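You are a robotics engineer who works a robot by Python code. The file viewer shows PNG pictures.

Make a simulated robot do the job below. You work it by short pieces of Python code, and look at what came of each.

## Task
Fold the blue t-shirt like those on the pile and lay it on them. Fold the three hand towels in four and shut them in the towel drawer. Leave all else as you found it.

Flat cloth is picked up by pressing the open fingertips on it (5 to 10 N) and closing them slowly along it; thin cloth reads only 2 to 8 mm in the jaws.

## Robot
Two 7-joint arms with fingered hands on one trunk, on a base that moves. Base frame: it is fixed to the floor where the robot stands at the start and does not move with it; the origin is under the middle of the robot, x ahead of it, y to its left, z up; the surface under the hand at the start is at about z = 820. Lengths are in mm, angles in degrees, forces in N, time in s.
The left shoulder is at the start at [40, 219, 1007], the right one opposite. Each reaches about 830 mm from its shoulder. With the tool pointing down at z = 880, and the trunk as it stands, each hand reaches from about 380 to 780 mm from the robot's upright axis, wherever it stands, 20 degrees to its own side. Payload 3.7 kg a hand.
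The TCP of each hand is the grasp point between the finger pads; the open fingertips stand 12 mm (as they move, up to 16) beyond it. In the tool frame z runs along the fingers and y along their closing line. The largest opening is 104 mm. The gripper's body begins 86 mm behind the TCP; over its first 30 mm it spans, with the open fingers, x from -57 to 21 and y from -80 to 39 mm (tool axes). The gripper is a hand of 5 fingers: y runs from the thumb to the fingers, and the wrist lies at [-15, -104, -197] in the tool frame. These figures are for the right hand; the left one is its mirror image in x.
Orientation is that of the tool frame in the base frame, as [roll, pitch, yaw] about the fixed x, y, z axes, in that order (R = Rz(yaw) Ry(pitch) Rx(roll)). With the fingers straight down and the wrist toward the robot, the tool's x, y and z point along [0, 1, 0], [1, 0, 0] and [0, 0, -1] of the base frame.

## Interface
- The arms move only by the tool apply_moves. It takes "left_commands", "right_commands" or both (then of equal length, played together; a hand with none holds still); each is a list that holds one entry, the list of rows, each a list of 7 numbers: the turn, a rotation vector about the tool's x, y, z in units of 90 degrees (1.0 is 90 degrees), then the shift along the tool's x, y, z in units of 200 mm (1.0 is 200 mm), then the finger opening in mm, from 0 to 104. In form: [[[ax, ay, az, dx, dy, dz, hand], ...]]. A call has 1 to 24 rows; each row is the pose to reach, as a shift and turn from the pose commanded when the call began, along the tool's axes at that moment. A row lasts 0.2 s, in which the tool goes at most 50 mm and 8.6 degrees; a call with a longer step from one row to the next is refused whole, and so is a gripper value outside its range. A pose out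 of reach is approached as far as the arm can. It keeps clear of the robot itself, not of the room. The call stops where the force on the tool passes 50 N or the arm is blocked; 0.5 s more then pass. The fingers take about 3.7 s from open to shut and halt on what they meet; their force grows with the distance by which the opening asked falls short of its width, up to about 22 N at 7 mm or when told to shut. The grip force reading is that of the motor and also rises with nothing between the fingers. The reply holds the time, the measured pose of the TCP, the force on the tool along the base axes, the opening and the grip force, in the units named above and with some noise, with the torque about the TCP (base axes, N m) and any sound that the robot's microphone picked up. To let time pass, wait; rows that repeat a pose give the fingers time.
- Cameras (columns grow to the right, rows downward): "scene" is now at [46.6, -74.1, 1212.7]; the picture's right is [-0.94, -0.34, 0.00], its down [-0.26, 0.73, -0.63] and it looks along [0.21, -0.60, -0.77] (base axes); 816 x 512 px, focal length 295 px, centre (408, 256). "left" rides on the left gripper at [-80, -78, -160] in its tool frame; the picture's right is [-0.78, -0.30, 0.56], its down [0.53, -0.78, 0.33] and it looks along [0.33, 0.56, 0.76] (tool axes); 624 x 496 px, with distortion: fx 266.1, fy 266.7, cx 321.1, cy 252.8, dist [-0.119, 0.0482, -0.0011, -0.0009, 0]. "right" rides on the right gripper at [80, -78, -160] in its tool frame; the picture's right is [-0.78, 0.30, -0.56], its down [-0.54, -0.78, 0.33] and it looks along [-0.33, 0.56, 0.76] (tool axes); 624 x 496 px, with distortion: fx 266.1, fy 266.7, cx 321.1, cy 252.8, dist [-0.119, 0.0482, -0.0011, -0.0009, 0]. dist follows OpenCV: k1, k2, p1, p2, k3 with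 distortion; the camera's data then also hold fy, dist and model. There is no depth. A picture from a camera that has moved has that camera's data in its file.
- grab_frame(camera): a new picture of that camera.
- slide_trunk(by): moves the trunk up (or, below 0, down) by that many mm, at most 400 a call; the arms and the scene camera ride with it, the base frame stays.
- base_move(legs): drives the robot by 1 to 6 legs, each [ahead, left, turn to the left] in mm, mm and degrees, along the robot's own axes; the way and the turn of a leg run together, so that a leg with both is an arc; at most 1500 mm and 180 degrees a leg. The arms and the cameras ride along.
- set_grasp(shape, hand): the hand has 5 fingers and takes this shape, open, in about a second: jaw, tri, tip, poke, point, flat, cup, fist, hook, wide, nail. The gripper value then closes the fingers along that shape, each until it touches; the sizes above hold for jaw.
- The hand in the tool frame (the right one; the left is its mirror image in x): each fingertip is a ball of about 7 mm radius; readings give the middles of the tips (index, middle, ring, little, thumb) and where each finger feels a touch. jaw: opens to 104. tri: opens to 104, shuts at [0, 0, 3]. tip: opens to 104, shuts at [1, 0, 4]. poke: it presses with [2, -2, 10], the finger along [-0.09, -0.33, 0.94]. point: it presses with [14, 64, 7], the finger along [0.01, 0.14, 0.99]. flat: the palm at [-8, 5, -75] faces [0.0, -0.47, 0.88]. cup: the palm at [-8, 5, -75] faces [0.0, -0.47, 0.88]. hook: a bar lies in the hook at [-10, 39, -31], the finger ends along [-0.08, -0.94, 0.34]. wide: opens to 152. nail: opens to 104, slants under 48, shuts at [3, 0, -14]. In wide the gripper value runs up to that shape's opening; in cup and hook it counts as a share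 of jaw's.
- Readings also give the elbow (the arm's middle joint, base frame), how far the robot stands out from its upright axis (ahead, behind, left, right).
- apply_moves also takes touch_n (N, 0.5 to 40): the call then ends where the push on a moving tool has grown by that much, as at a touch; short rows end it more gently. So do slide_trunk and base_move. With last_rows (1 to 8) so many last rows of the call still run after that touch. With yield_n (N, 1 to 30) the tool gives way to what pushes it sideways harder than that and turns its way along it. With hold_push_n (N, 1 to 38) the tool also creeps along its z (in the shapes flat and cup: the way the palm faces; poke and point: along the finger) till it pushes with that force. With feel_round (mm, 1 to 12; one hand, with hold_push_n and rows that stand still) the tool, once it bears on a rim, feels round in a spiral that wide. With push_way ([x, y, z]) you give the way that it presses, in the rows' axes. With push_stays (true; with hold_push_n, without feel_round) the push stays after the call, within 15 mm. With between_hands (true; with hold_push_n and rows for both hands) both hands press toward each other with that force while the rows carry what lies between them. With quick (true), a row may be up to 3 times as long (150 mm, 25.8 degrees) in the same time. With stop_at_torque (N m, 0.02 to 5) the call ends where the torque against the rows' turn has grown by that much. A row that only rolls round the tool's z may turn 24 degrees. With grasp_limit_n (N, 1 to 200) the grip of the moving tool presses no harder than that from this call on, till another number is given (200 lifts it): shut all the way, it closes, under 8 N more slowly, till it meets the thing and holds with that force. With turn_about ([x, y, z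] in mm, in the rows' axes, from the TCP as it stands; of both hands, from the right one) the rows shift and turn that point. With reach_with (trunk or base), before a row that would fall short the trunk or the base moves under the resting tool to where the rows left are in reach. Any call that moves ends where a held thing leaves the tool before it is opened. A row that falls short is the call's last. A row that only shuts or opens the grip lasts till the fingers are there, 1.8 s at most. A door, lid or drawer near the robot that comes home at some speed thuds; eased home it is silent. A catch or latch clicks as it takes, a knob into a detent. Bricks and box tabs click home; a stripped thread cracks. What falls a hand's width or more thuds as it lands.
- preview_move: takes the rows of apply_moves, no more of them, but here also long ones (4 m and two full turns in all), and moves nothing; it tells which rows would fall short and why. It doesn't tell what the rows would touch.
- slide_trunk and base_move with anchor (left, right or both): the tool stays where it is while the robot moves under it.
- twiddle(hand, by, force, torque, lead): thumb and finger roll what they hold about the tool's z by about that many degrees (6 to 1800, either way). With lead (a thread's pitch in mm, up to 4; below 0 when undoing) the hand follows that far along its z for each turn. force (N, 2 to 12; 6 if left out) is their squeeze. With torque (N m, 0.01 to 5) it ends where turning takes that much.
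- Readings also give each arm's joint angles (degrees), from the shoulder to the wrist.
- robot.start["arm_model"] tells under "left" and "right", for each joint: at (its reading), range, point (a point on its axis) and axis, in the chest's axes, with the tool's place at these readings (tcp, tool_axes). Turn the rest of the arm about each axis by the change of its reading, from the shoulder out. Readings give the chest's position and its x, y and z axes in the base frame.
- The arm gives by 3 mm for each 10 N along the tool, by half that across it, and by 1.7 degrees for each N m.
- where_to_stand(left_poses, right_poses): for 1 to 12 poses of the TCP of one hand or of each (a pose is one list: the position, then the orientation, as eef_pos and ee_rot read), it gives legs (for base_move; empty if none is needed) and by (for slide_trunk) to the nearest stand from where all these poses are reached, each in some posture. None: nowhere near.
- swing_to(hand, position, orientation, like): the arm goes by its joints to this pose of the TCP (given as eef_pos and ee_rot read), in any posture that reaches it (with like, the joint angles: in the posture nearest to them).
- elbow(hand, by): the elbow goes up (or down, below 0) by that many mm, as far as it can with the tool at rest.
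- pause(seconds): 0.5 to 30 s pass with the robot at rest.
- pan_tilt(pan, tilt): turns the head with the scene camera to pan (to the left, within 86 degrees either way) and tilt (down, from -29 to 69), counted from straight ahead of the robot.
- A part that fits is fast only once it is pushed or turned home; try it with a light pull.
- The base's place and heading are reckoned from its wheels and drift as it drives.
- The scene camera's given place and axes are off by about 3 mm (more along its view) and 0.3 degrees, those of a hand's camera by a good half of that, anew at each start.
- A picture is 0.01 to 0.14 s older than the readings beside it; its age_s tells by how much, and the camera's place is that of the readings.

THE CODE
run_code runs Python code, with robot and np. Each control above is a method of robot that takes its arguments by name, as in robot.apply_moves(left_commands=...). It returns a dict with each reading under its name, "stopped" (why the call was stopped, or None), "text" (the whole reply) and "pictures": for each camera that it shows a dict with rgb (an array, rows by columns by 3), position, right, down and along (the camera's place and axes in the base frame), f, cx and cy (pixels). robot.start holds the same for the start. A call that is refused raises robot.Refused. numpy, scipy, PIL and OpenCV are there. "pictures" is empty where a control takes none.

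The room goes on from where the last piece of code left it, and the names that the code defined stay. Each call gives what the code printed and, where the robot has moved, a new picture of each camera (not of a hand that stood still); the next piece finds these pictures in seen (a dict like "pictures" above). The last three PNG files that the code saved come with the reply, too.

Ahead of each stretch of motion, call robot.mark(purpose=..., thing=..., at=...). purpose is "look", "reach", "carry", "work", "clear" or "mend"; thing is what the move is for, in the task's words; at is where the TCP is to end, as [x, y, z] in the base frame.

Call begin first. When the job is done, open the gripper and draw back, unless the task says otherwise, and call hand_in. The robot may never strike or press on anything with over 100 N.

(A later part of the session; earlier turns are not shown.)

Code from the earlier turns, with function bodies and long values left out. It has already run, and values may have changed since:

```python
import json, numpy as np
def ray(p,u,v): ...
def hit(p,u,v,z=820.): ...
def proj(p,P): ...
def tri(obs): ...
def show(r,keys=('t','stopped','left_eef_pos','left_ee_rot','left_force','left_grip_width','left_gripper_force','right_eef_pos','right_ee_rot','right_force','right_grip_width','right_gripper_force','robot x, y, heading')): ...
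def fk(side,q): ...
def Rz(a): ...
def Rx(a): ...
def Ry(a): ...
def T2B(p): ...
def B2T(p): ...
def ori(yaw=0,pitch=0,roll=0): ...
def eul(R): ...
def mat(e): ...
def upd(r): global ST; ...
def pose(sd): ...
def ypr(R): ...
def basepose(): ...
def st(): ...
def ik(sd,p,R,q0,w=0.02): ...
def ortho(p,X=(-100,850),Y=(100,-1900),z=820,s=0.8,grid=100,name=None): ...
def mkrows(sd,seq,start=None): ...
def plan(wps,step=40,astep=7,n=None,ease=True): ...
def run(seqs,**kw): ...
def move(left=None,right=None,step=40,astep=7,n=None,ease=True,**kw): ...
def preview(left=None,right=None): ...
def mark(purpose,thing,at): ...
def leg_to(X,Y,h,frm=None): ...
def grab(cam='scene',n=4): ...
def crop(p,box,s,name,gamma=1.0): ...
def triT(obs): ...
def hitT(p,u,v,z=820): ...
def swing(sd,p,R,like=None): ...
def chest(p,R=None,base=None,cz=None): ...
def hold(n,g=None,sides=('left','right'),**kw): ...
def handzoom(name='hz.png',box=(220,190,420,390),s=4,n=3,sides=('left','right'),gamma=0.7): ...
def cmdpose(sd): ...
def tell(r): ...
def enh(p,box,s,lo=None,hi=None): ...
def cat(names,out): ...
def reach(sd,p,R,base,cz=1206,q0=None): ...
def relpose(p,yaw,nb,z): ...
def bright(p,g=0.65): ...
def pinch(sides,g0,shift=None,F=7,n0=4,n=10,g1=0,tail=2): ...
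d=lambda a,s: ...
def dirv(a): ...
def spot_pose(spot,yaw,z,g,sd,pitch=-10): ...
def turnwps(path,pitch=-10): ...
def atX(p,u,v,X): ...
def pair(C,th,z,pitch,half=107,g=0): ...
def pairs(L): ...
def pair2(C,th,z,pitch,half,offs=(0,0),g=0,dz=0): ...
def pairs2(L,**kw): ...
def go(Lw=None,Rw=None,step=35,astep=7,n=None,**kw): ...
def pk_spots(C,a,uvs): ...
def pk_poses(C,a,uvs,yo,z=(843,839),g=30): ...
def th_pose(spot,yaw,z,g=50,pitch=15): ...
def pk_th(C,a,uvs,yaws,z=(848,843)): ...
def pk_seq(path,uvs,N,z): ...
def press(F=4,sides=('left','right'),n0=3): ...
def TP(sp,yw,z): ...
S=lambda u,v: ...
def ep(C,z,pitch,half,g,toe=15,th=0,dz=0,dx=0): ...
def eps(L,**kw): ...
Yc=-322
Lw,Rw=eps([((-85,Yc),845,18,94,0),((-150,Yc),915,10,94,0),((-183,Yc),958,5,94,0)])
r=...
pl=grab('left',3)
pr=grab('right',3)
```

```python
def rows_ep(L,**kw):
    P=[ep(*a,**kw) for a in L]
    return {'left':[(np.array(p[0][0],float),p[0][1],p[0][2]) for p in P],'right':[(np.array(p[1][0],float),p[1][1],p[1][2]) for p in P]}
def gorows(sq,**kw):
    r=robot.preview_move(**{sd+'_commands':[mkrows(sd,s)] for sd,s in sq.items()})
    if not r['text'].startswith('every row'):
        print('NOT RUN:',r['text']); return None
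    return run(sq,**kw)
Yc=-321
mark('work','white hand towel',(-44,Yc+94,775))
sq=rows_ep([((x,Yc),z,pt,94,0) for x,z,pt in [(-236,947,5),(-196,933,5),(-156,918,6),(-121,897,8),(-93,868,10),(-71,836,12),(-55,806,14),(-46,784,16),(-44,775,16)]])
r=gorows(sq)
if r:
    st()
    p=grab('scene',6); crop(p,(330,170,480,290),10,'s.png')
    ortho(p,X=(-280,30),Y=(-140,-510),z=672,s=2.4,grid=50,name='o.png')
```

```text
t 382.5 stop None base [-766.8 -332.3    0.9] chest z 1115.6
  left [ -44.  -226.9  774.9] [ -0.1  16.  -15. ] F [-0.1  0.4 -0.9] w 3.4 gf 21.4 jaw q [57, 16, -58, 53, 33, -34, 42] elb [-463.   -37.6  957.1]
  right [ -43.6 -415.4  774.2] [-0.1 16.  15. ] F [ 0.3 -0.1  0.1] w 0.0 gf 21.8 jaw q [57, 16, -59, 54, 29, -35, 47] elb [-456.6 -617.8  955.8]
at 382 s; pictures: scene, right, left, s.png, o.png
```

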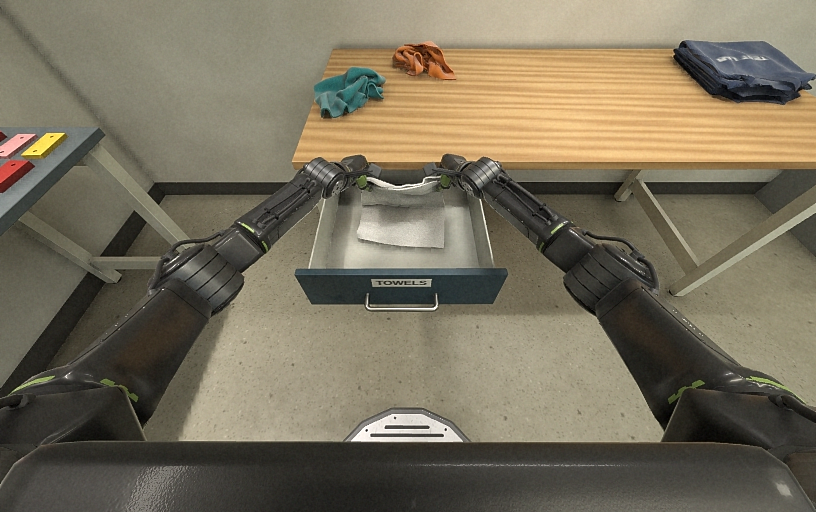

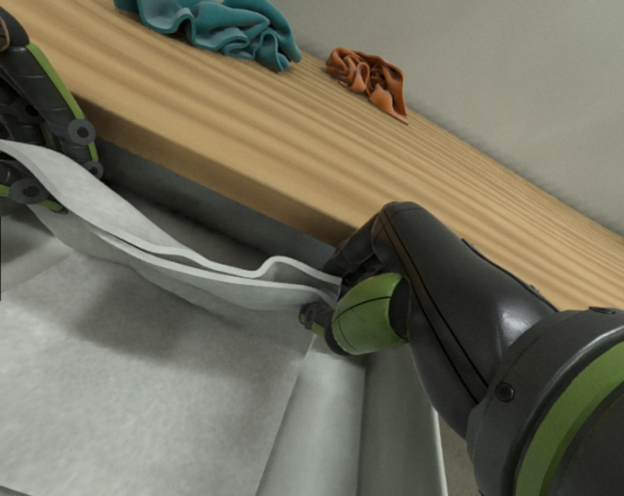

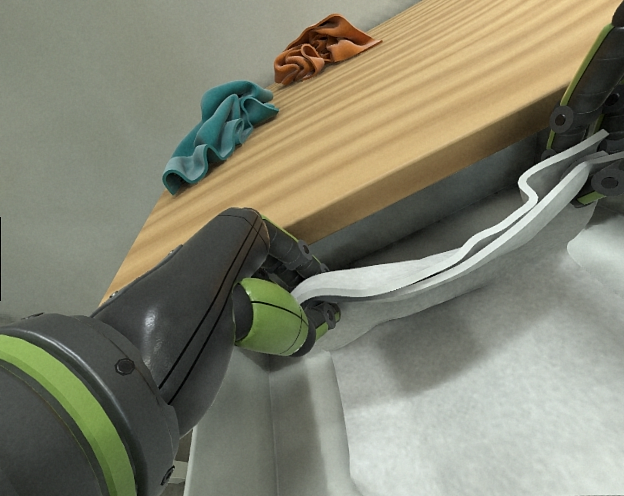

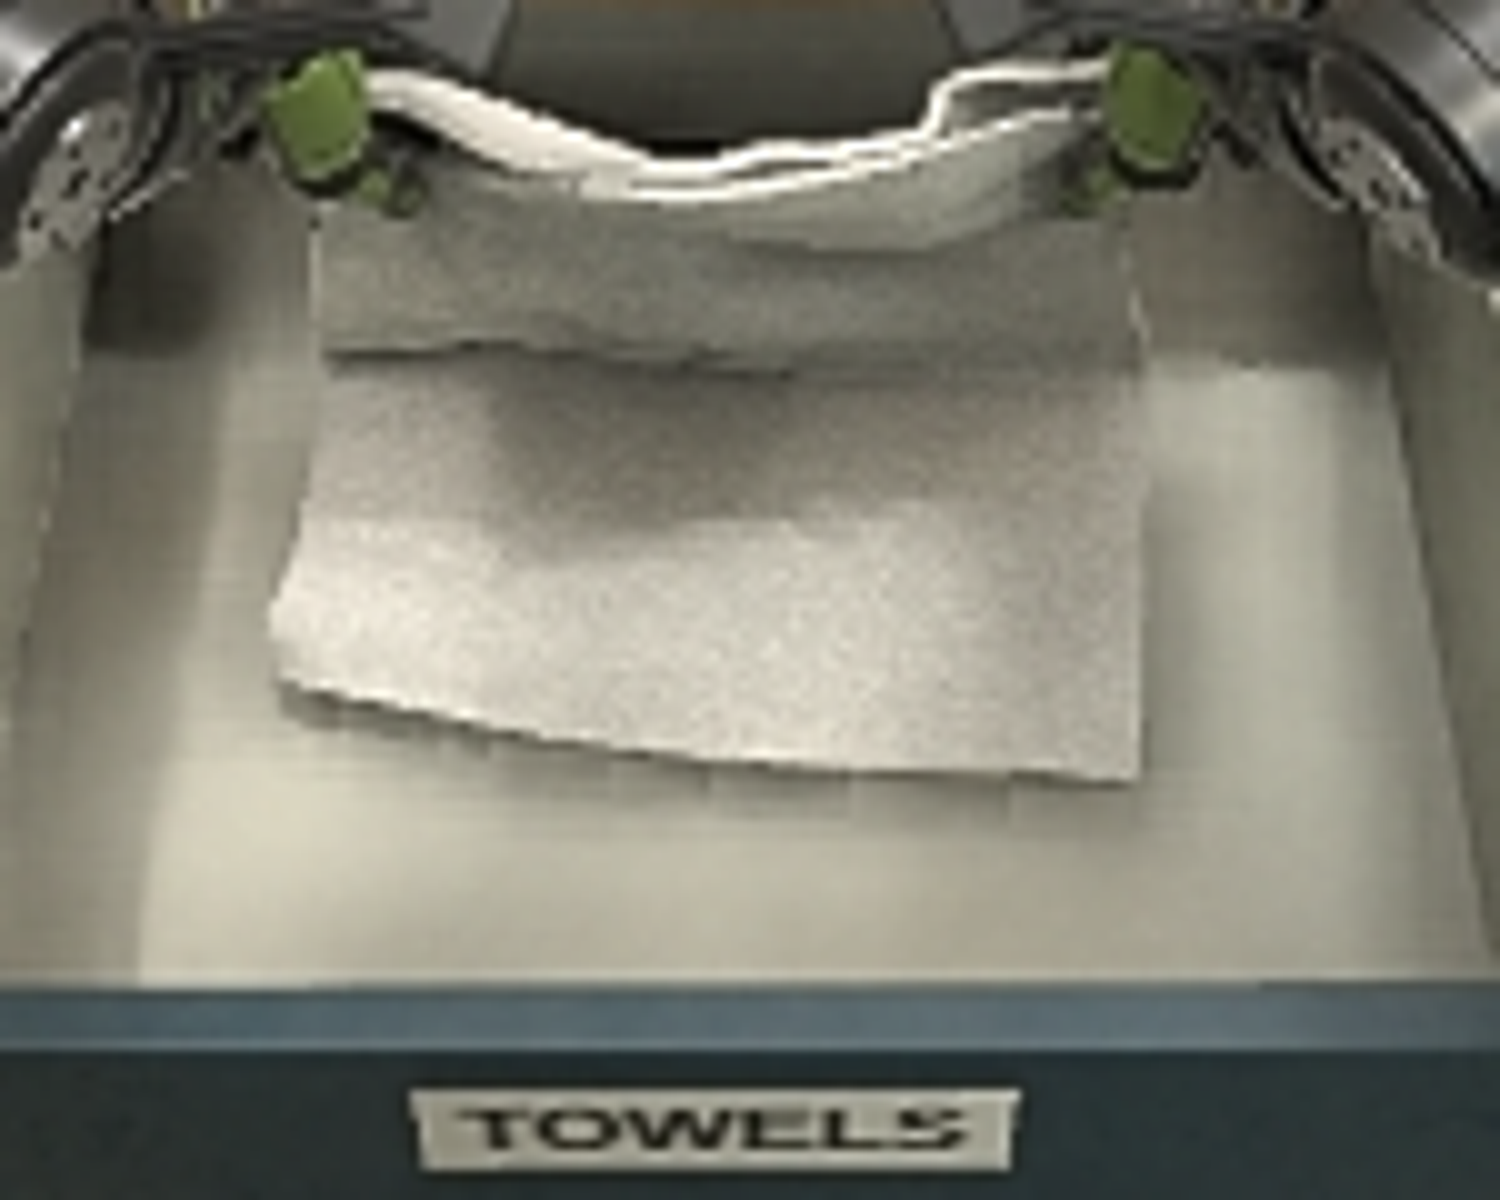

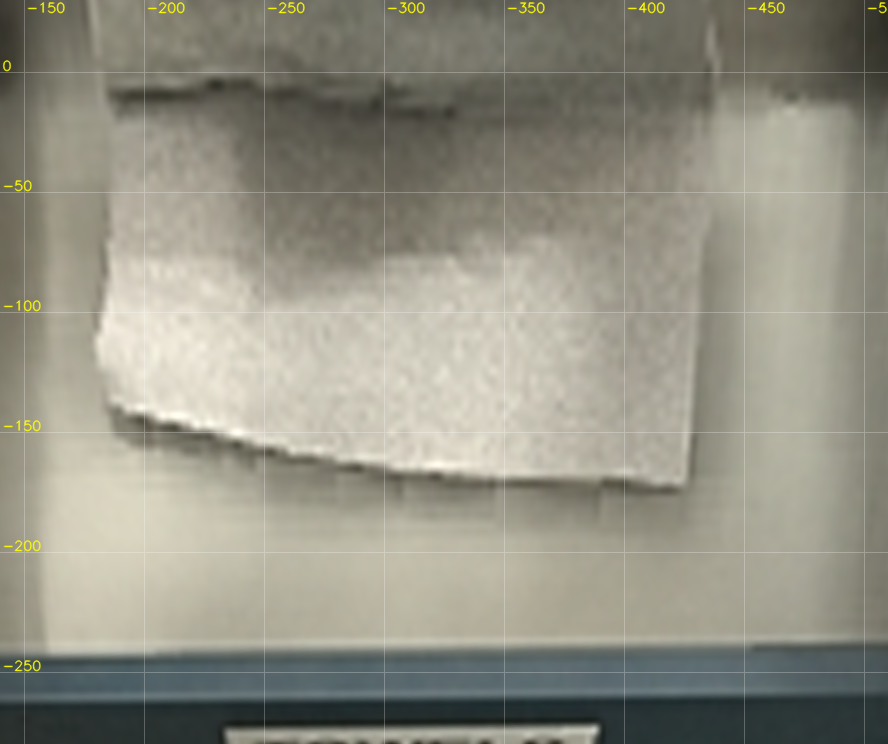

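```python
Lw,Rw=eps([((-80,Yc),760,8,94,0)])
r=go(Lw,Rw,step=14)
if r:
    st()
    pl=grab('left',4);pr=grab('right',4)
    crop(pl,(300,280,624,496),3,'a.png',0.8);crop(pr,(0,280,324,496),3,'b.png',0.7);cat(['a.png','b.png'],'z.png')
    ortho(pl,X=(-230,10),Y=(-140,-490),z=675,s=2.7,grid=50,name='a.png');ortho(pr,X=(-230,10),Y=(-140,-490),z=675,s=2.7,grid=50,name='b.png')
    cat(['a.png','b.png'],'o.png')
```

```text
t 383.7 stop None base [-766.8 -332.3    0.9] chest z 1115.6
  left [ -79.4 -227.5  759.8] [ -0.1   8.  -15.1] F [-0.1  0.4 -0.6] w 3.4 gf 22.0 jaw q [56, 19, -58, 60, 37, -43, 42] elb [-471.2  -24.6  952.1]
  right [ -80.8 -415.6  759.7] [-0.2  8.1 15. ] F [ 0.  -0.3 -0.2] w 0.0 gf 22.3 jaw q [56, 18, -59, 61, 34, -44, 47] elb [-463.6 -632.2  950.9]
at 384 s; pictures: scene, right, left, z.png, o.png
```

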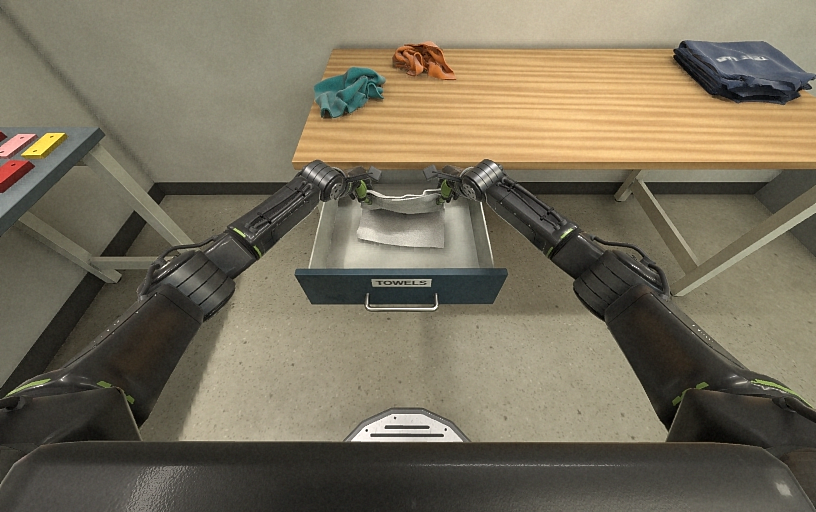

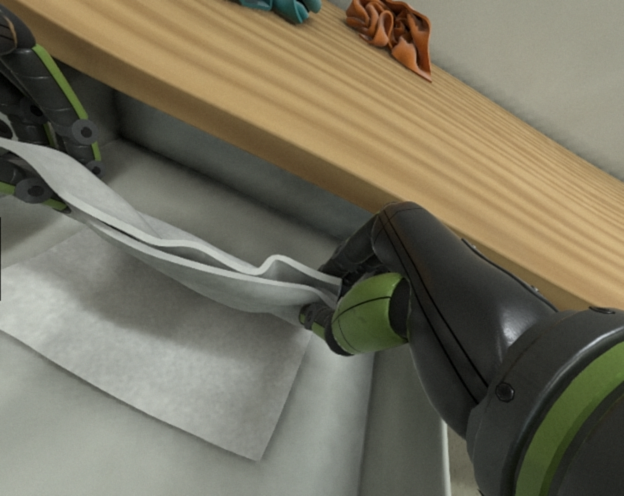

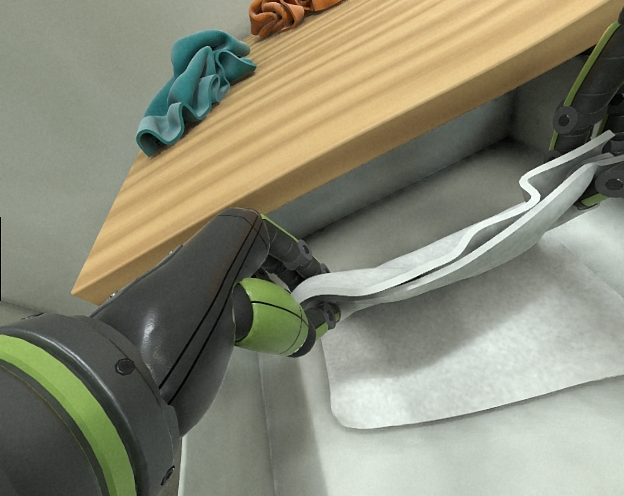

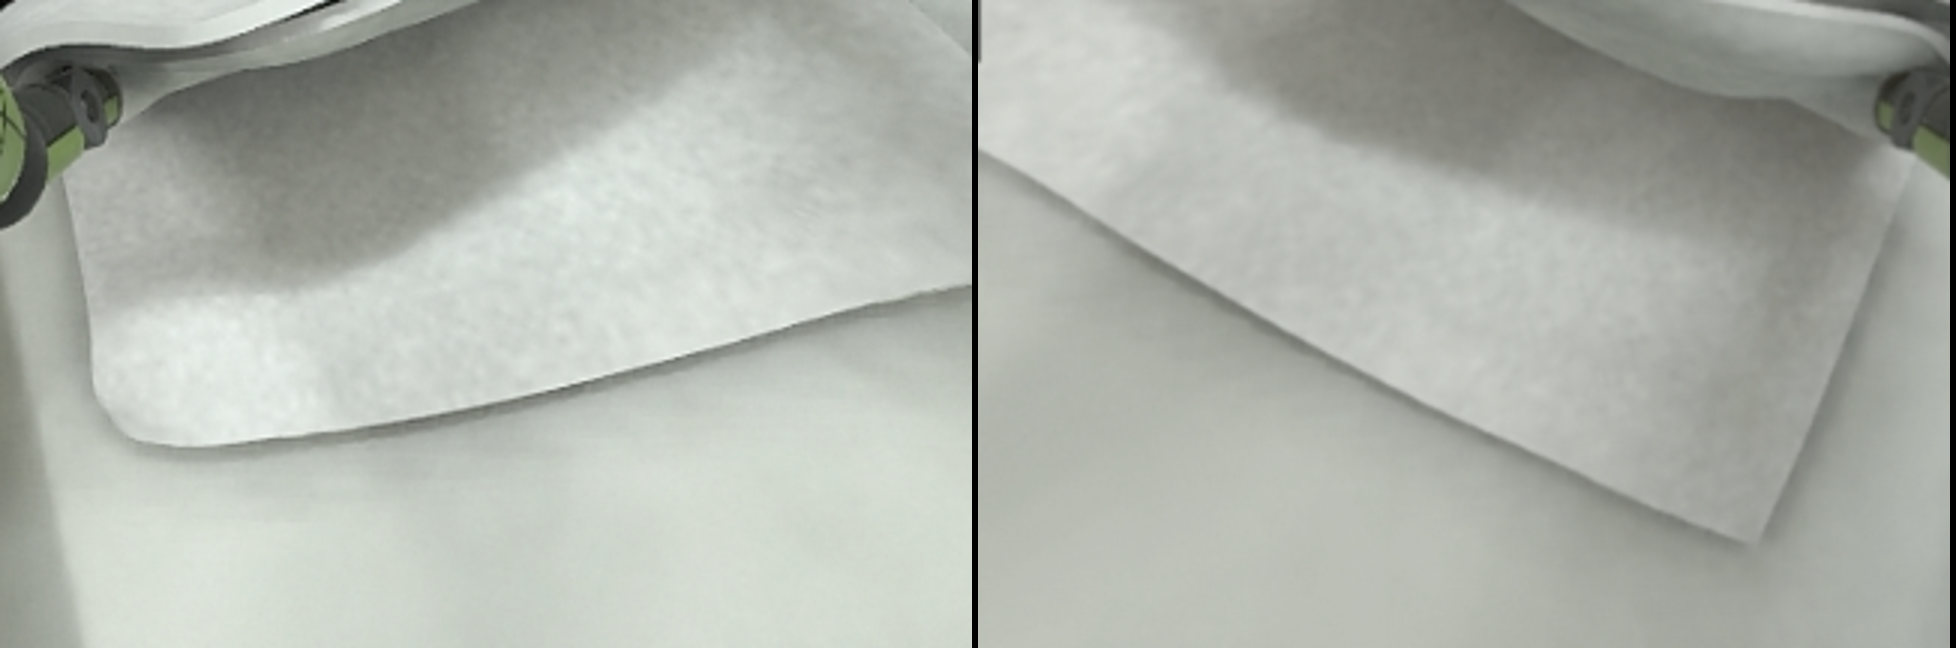

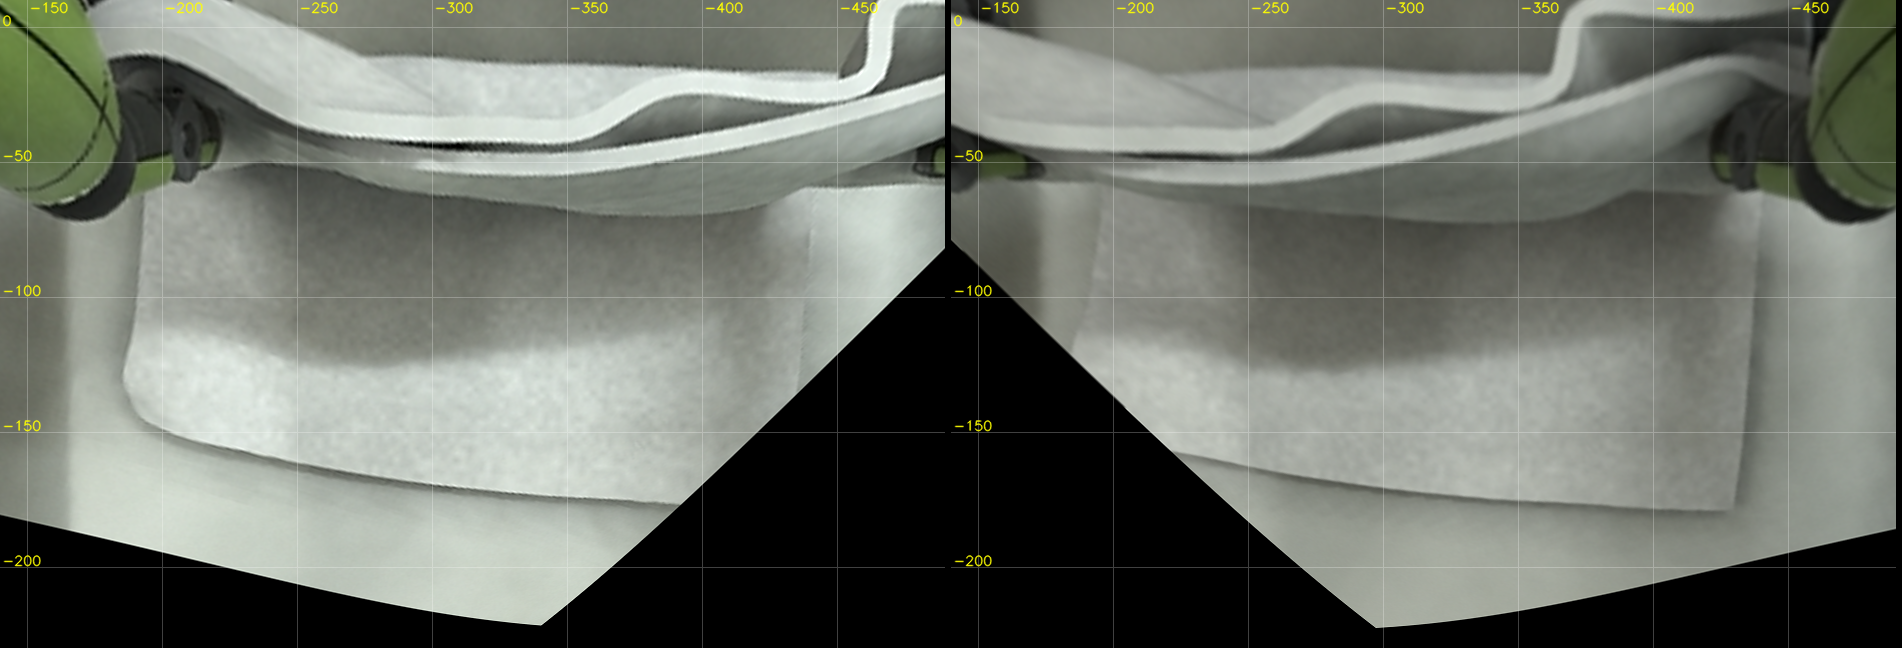

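```python
mark('mend','white hand towel',(-425,Yc+94,935))
Lw,Rw=eps([((-95,Yc),830,12,94,0),((-160,Yc),950,20,94,0),((-235,Yc),1045,30,94,0),((-280,Yc),1078,34,94,0)])
r=go(Lw,Rw,step=30)
if r:
    r=upd(robot.base_move(legs=[[-145,0,0]])); tell(r); st()
    b=basepose(); Yh=(pose('left')[0][1]+pose('right')[0][1])/2; Xh=pose('left')[0][0]
    Lw,Rw=eps([((Xh-3,Yh),1010,22,94,0),((Xh-3,Yh),930,10,94,0)])
    r=go(Lw,Rw,step=26); st()
    p=grab('scene',2); crop(p,(280,110,540,330),5,'s.png',0.8)
```

```text
t 389.6 stop None base [-913.9 -337.7    0.7] chest z 1115.4
  left [-428.1 -228.5 1078.9] [ -0.1  34.  -15. ] F [ 0.1  0.4 -0.9] w 2.8 gf 22.0 jaw q [64, 41, -45, 136, 27, -88, 68] elb [-645.4   82.9 1017. ]
  right [-427.6 -416.6 1079.6] [ 0.3 33.9 14.8] F [ 0.2 -0.  -0.5] w 0.0 gf 21.9 jaw q [66, 38, -49, 136, 25, -92, 71] elb [-622.9 -733.5 1024. ]
t 391.8 stop None base [-913.9 -337.7    0.7] chest z 1115.8
  left [-429.7 -228.4  929. ] [ -0.1   9.9 -14.9] F [ 0.   0.1 -1. ] w 2.8 gf 22.1 jaw q [52, 41, -50, 126, 35, -84, 68] elb [-670.5   82.1  973. ]
  right [-430.4 -416.4  929.3] [-0.  10.2 15. ] F [ 0.1  0.  -0.2] w 0.0 gf 21.9 jaw q [54, 39, -53, 127, 32, -86, 72] elb [-650.9 -737.2  975.1]
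at 392 s; pictures: scene, right, left, s.png
```

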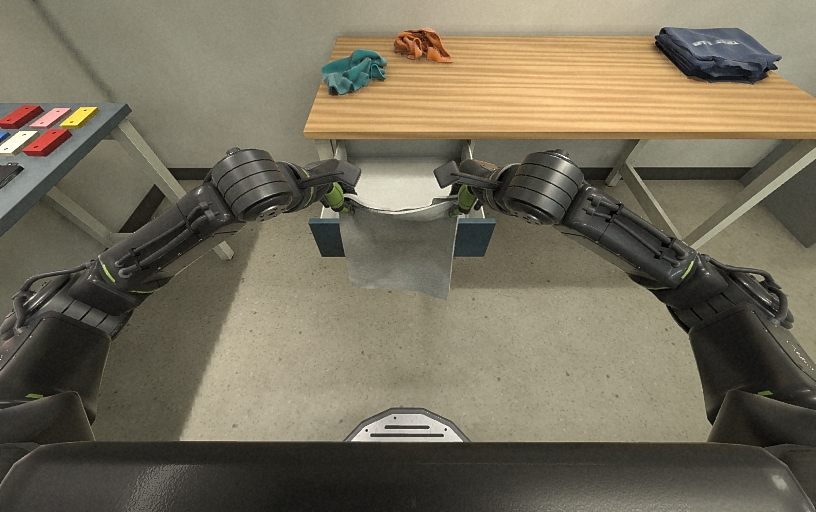

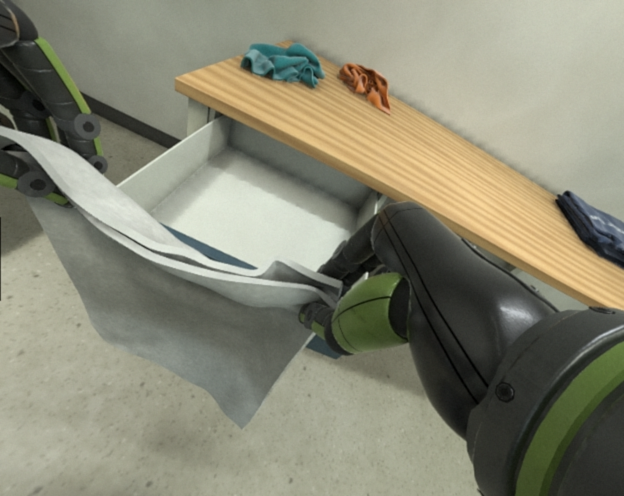

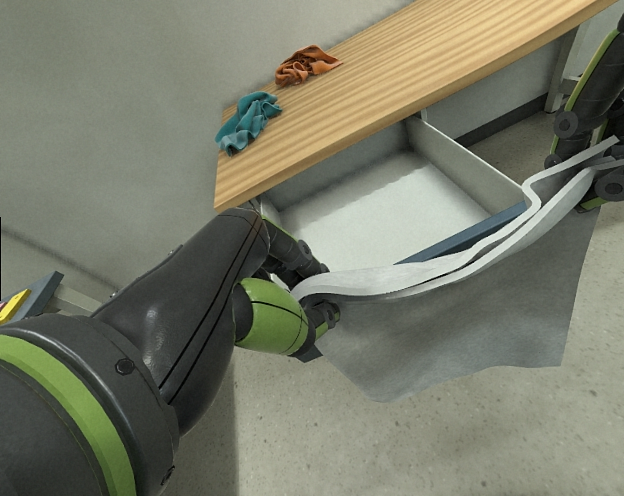

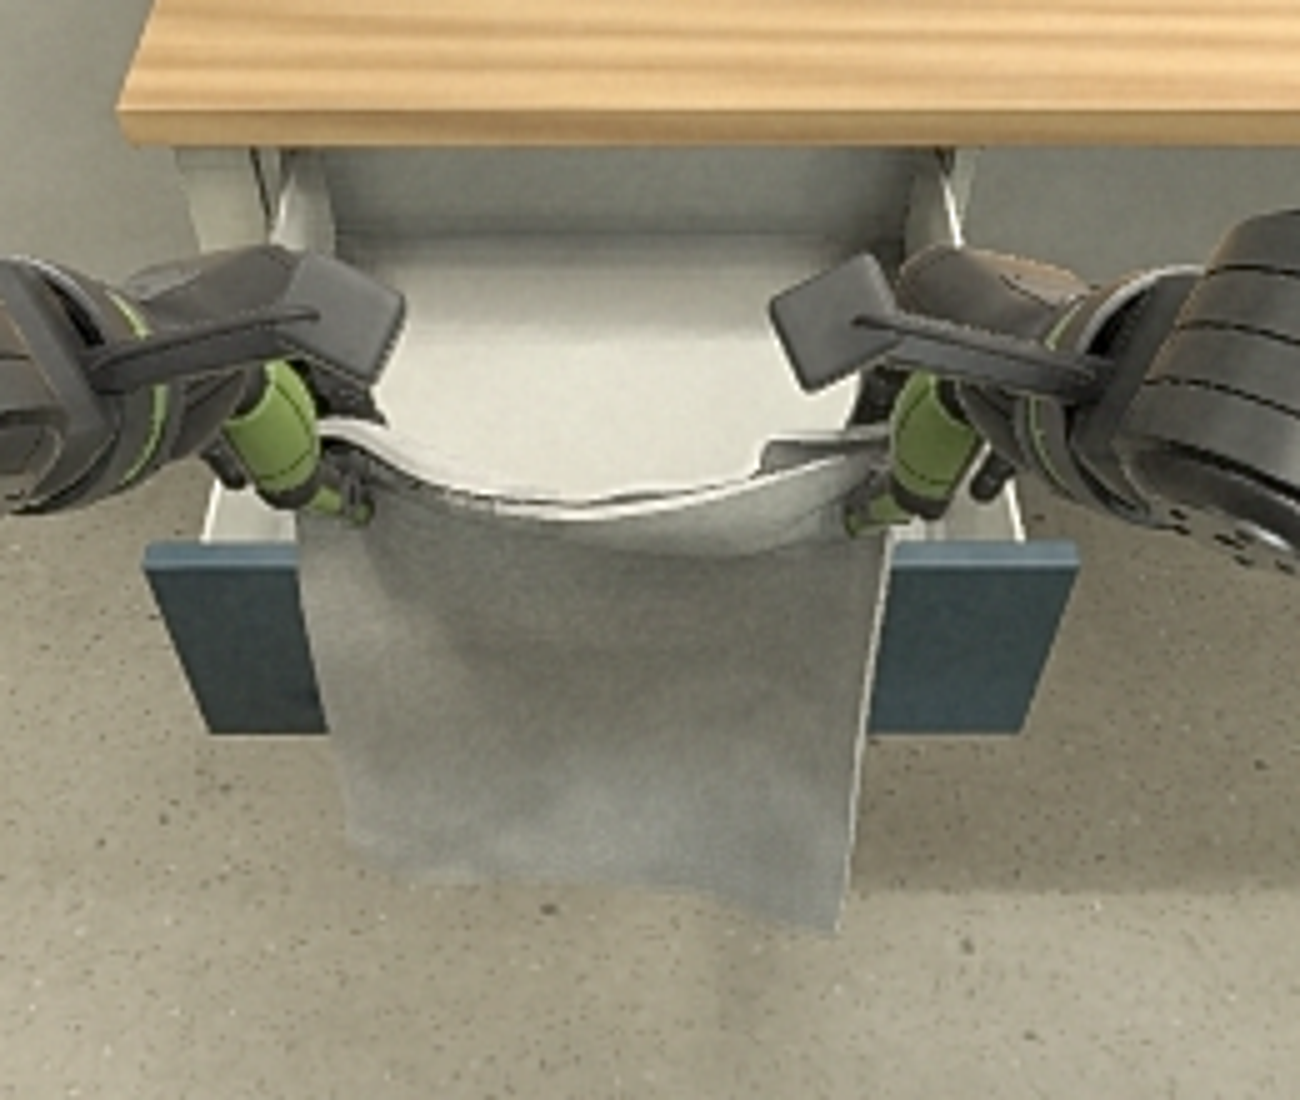

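```python
mark('work','white hand towel',(-165,Yc+94,850))
r=upd(robot.base_move(legs=[[148,0,0]])); tell(r)
Yc=-321
Lw,Rw=eps([((-230,Yc),885,8,94,0),((-165,Yc),850,8,94,0)])
r=go(Lw,Rw,step=24); st()
p=grab('scene',2); crop(p,(280,130,540,330),5,'s.png',0.8)
```

```text
t 396.7 stop None base [-763.3 -337.3    0.9] chest z 1115.9
  left [-165.5 -227.1  849.9] [ -0.2   7.9 -14.9] F [-0.   0.3 -0.8] w 2.8 gf 21.7 jaw q [52, 32, -53, 96, 33, -65, 54] elb [-498.7   40.9  955. ]
  right [-164.7 -414.6  850.6] [ 0.2  8.4 14.9] F [-0.2 -0.1  0.2] w 0.0 gf 21.8 jaw q [54, 31, -57, 96, 31, -66, 60] elb [-483.8 -698.5  960. ]
at 397 s; pictures: scene, right, left, s.png
```

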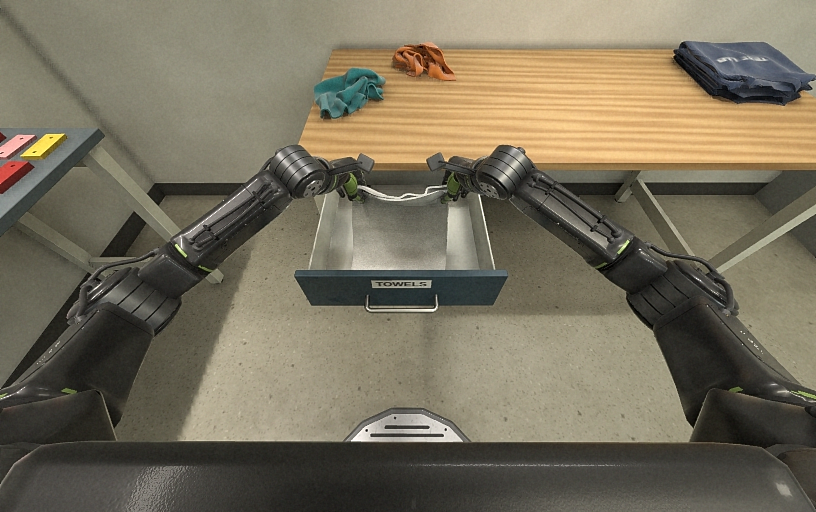

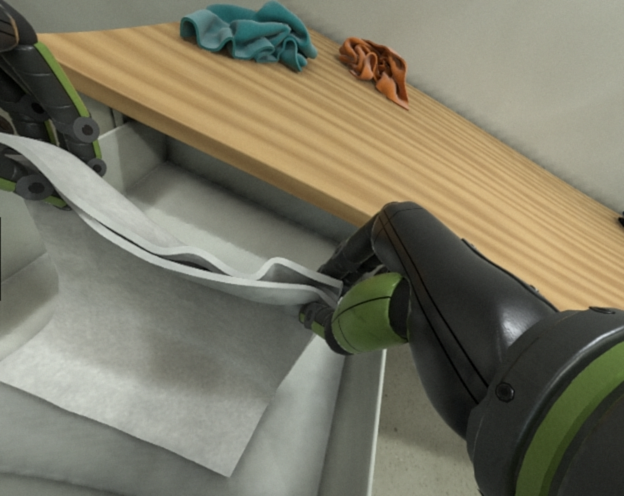

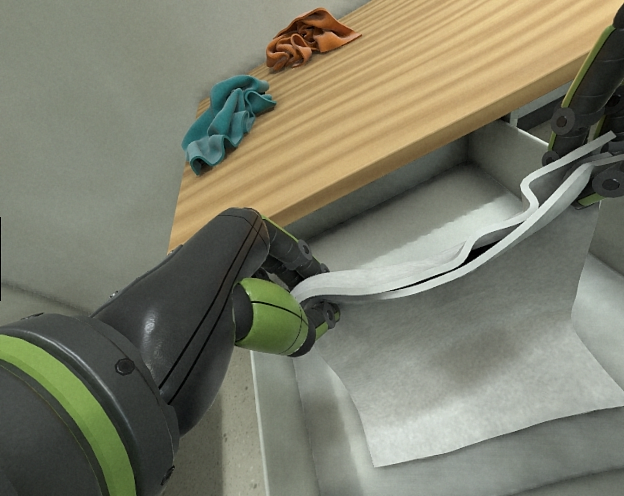

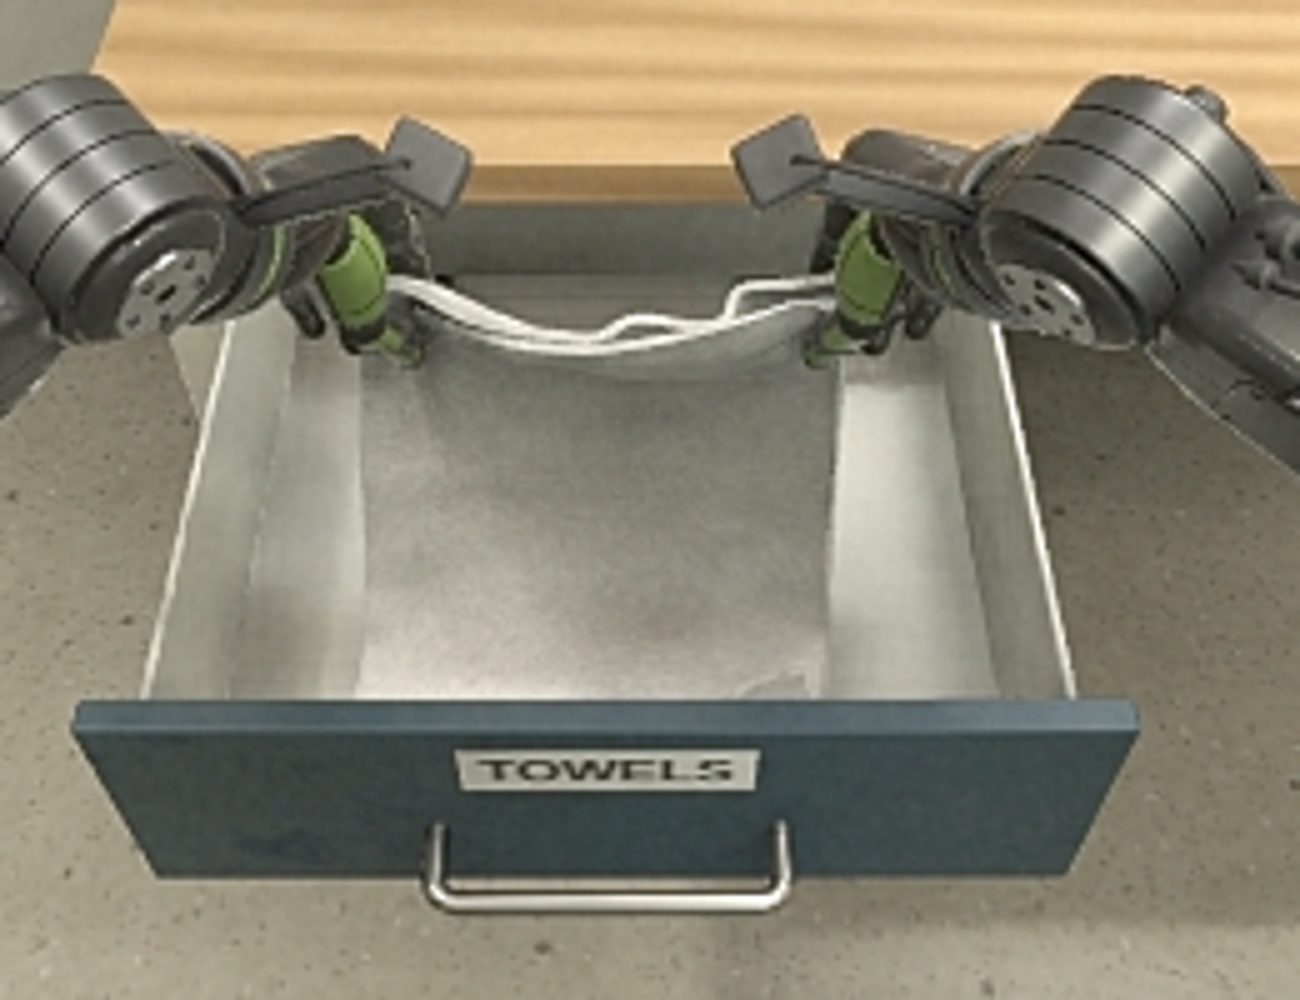

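```python
pl=grab('left',3);pr=grab('right',3)
crop(pl,(324,330,624,496),3,'a.png',0.8);crop(pr,(0,330,300,496),3,'b.png',0.7);cat(['a.png','b.png'],'z.png')
for z in (668,678,690): print(z,hitT(pl,375,467,z),hitT(pl,500,436,z),hitT(pl,622,407,z),hitT(pr,230,476,z),hitT(pr,110,427,z),hitT(pr,2,382,z))
```

```text
668 [-265.2 -184.2  668. ] [-276.2 -313.5  668. ] [-282.2 -417.9  668. ] [-280.9 -425.3  668. ] [-276.  -299.5  668. ] [-267.8 -198.6  668. ]
678 [-265.2 -186.5  678. ] [-275.9 -312.   678. ] [-281.7 -413.4  678. ] [-280.4 -423.9  678. ] [-275.7 -301.8  678. ] [-267.7 -203.8  678. ]
690 [-265.3 -189.3  690. ] [-275.6 -310.3  690. ] [-281.2 -408.1  690. ] [-279.9 -422.3  690. ] [-275.3 -304.6  690. ] [-267.6 -210.1  690. ]
at 398 s; pictures: z.png
```

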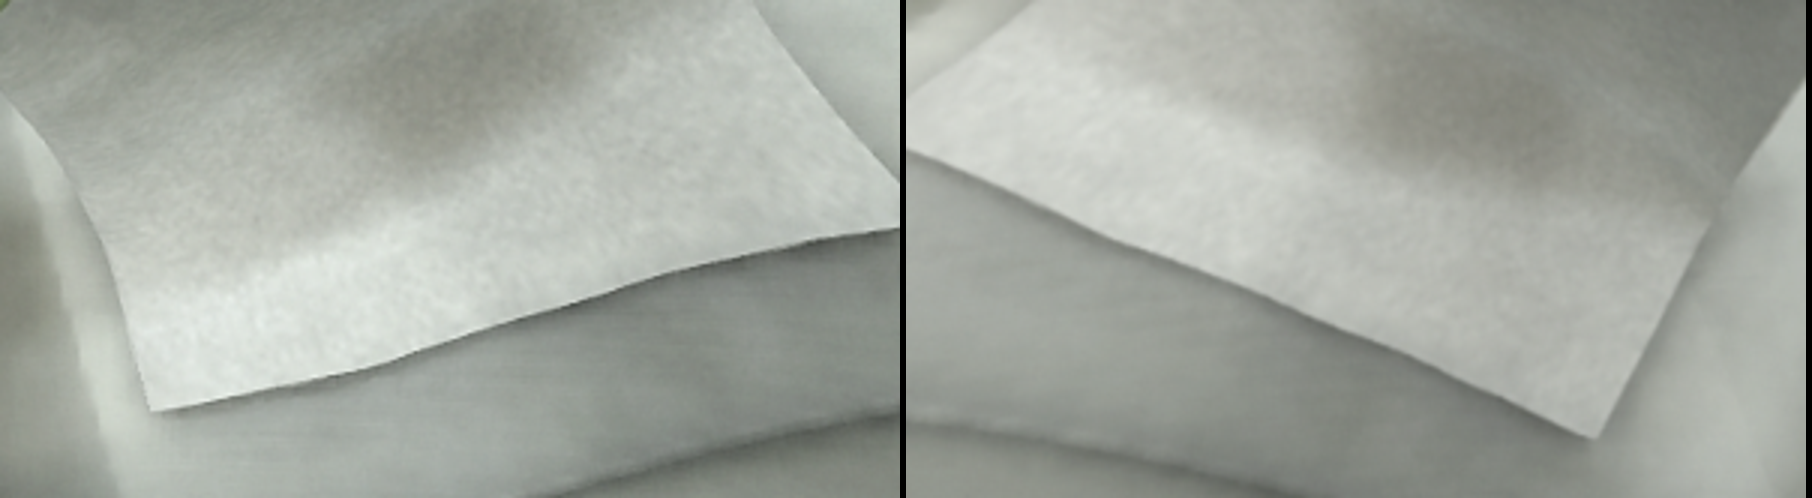

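```python
mark('work','white hand towel',(-110,Yc+94,735))
Lw,Rw=eps([((-120,Yc),850,10,94,0),((-80,Yc),846,12,94,0),((-54,Yc),815,15,94,0),((-46,Yc),778,16,94,0),((-72,Yc),757,13,94,0),((-110,Yc),735,12,94,0)])
r=go(Lw,Rw,step=18); st()
pl=grab('left',3);pr=grab('right',3)
ortho(pl,X=(-230,10),Y=(-140,-490),z=675,s=2.7,grid=50,name='a.png');ortho(pr,X=(-230,10),Y=(-140,-490),z=675,s=2.7,grid=50,name='b.png')
cat(['a.png','b.png'],'o.png')
p=grab('scene',3); crop(p,(330,170,480,290),10,'s.png')
```

```text
t 401.3 stop None base [-763.3 -337.3    0.9] chest z 1116.4
  left [-109.2 -226.5  735.2] [  0.1  12.3 -14.8] F [ 0.1  0.6 -0.7] w 3.1 gf 21.8 jaw q [46, 23, -56, 71, 24, -41, 51] elb [-500.3   -3.9  919. ]
  right [-110.7 -415.   734.6] [-0.3 11.6 15.4] F [ 0.1 -0.2 -0.1] w 0.0 gf 21.7 jaw q [47, 22, -58, 71, 22, -43, 55] elb [-490.3 -653.2  920.8]
at 401 s; pictures: scene, right, left, o.png, s.png
```

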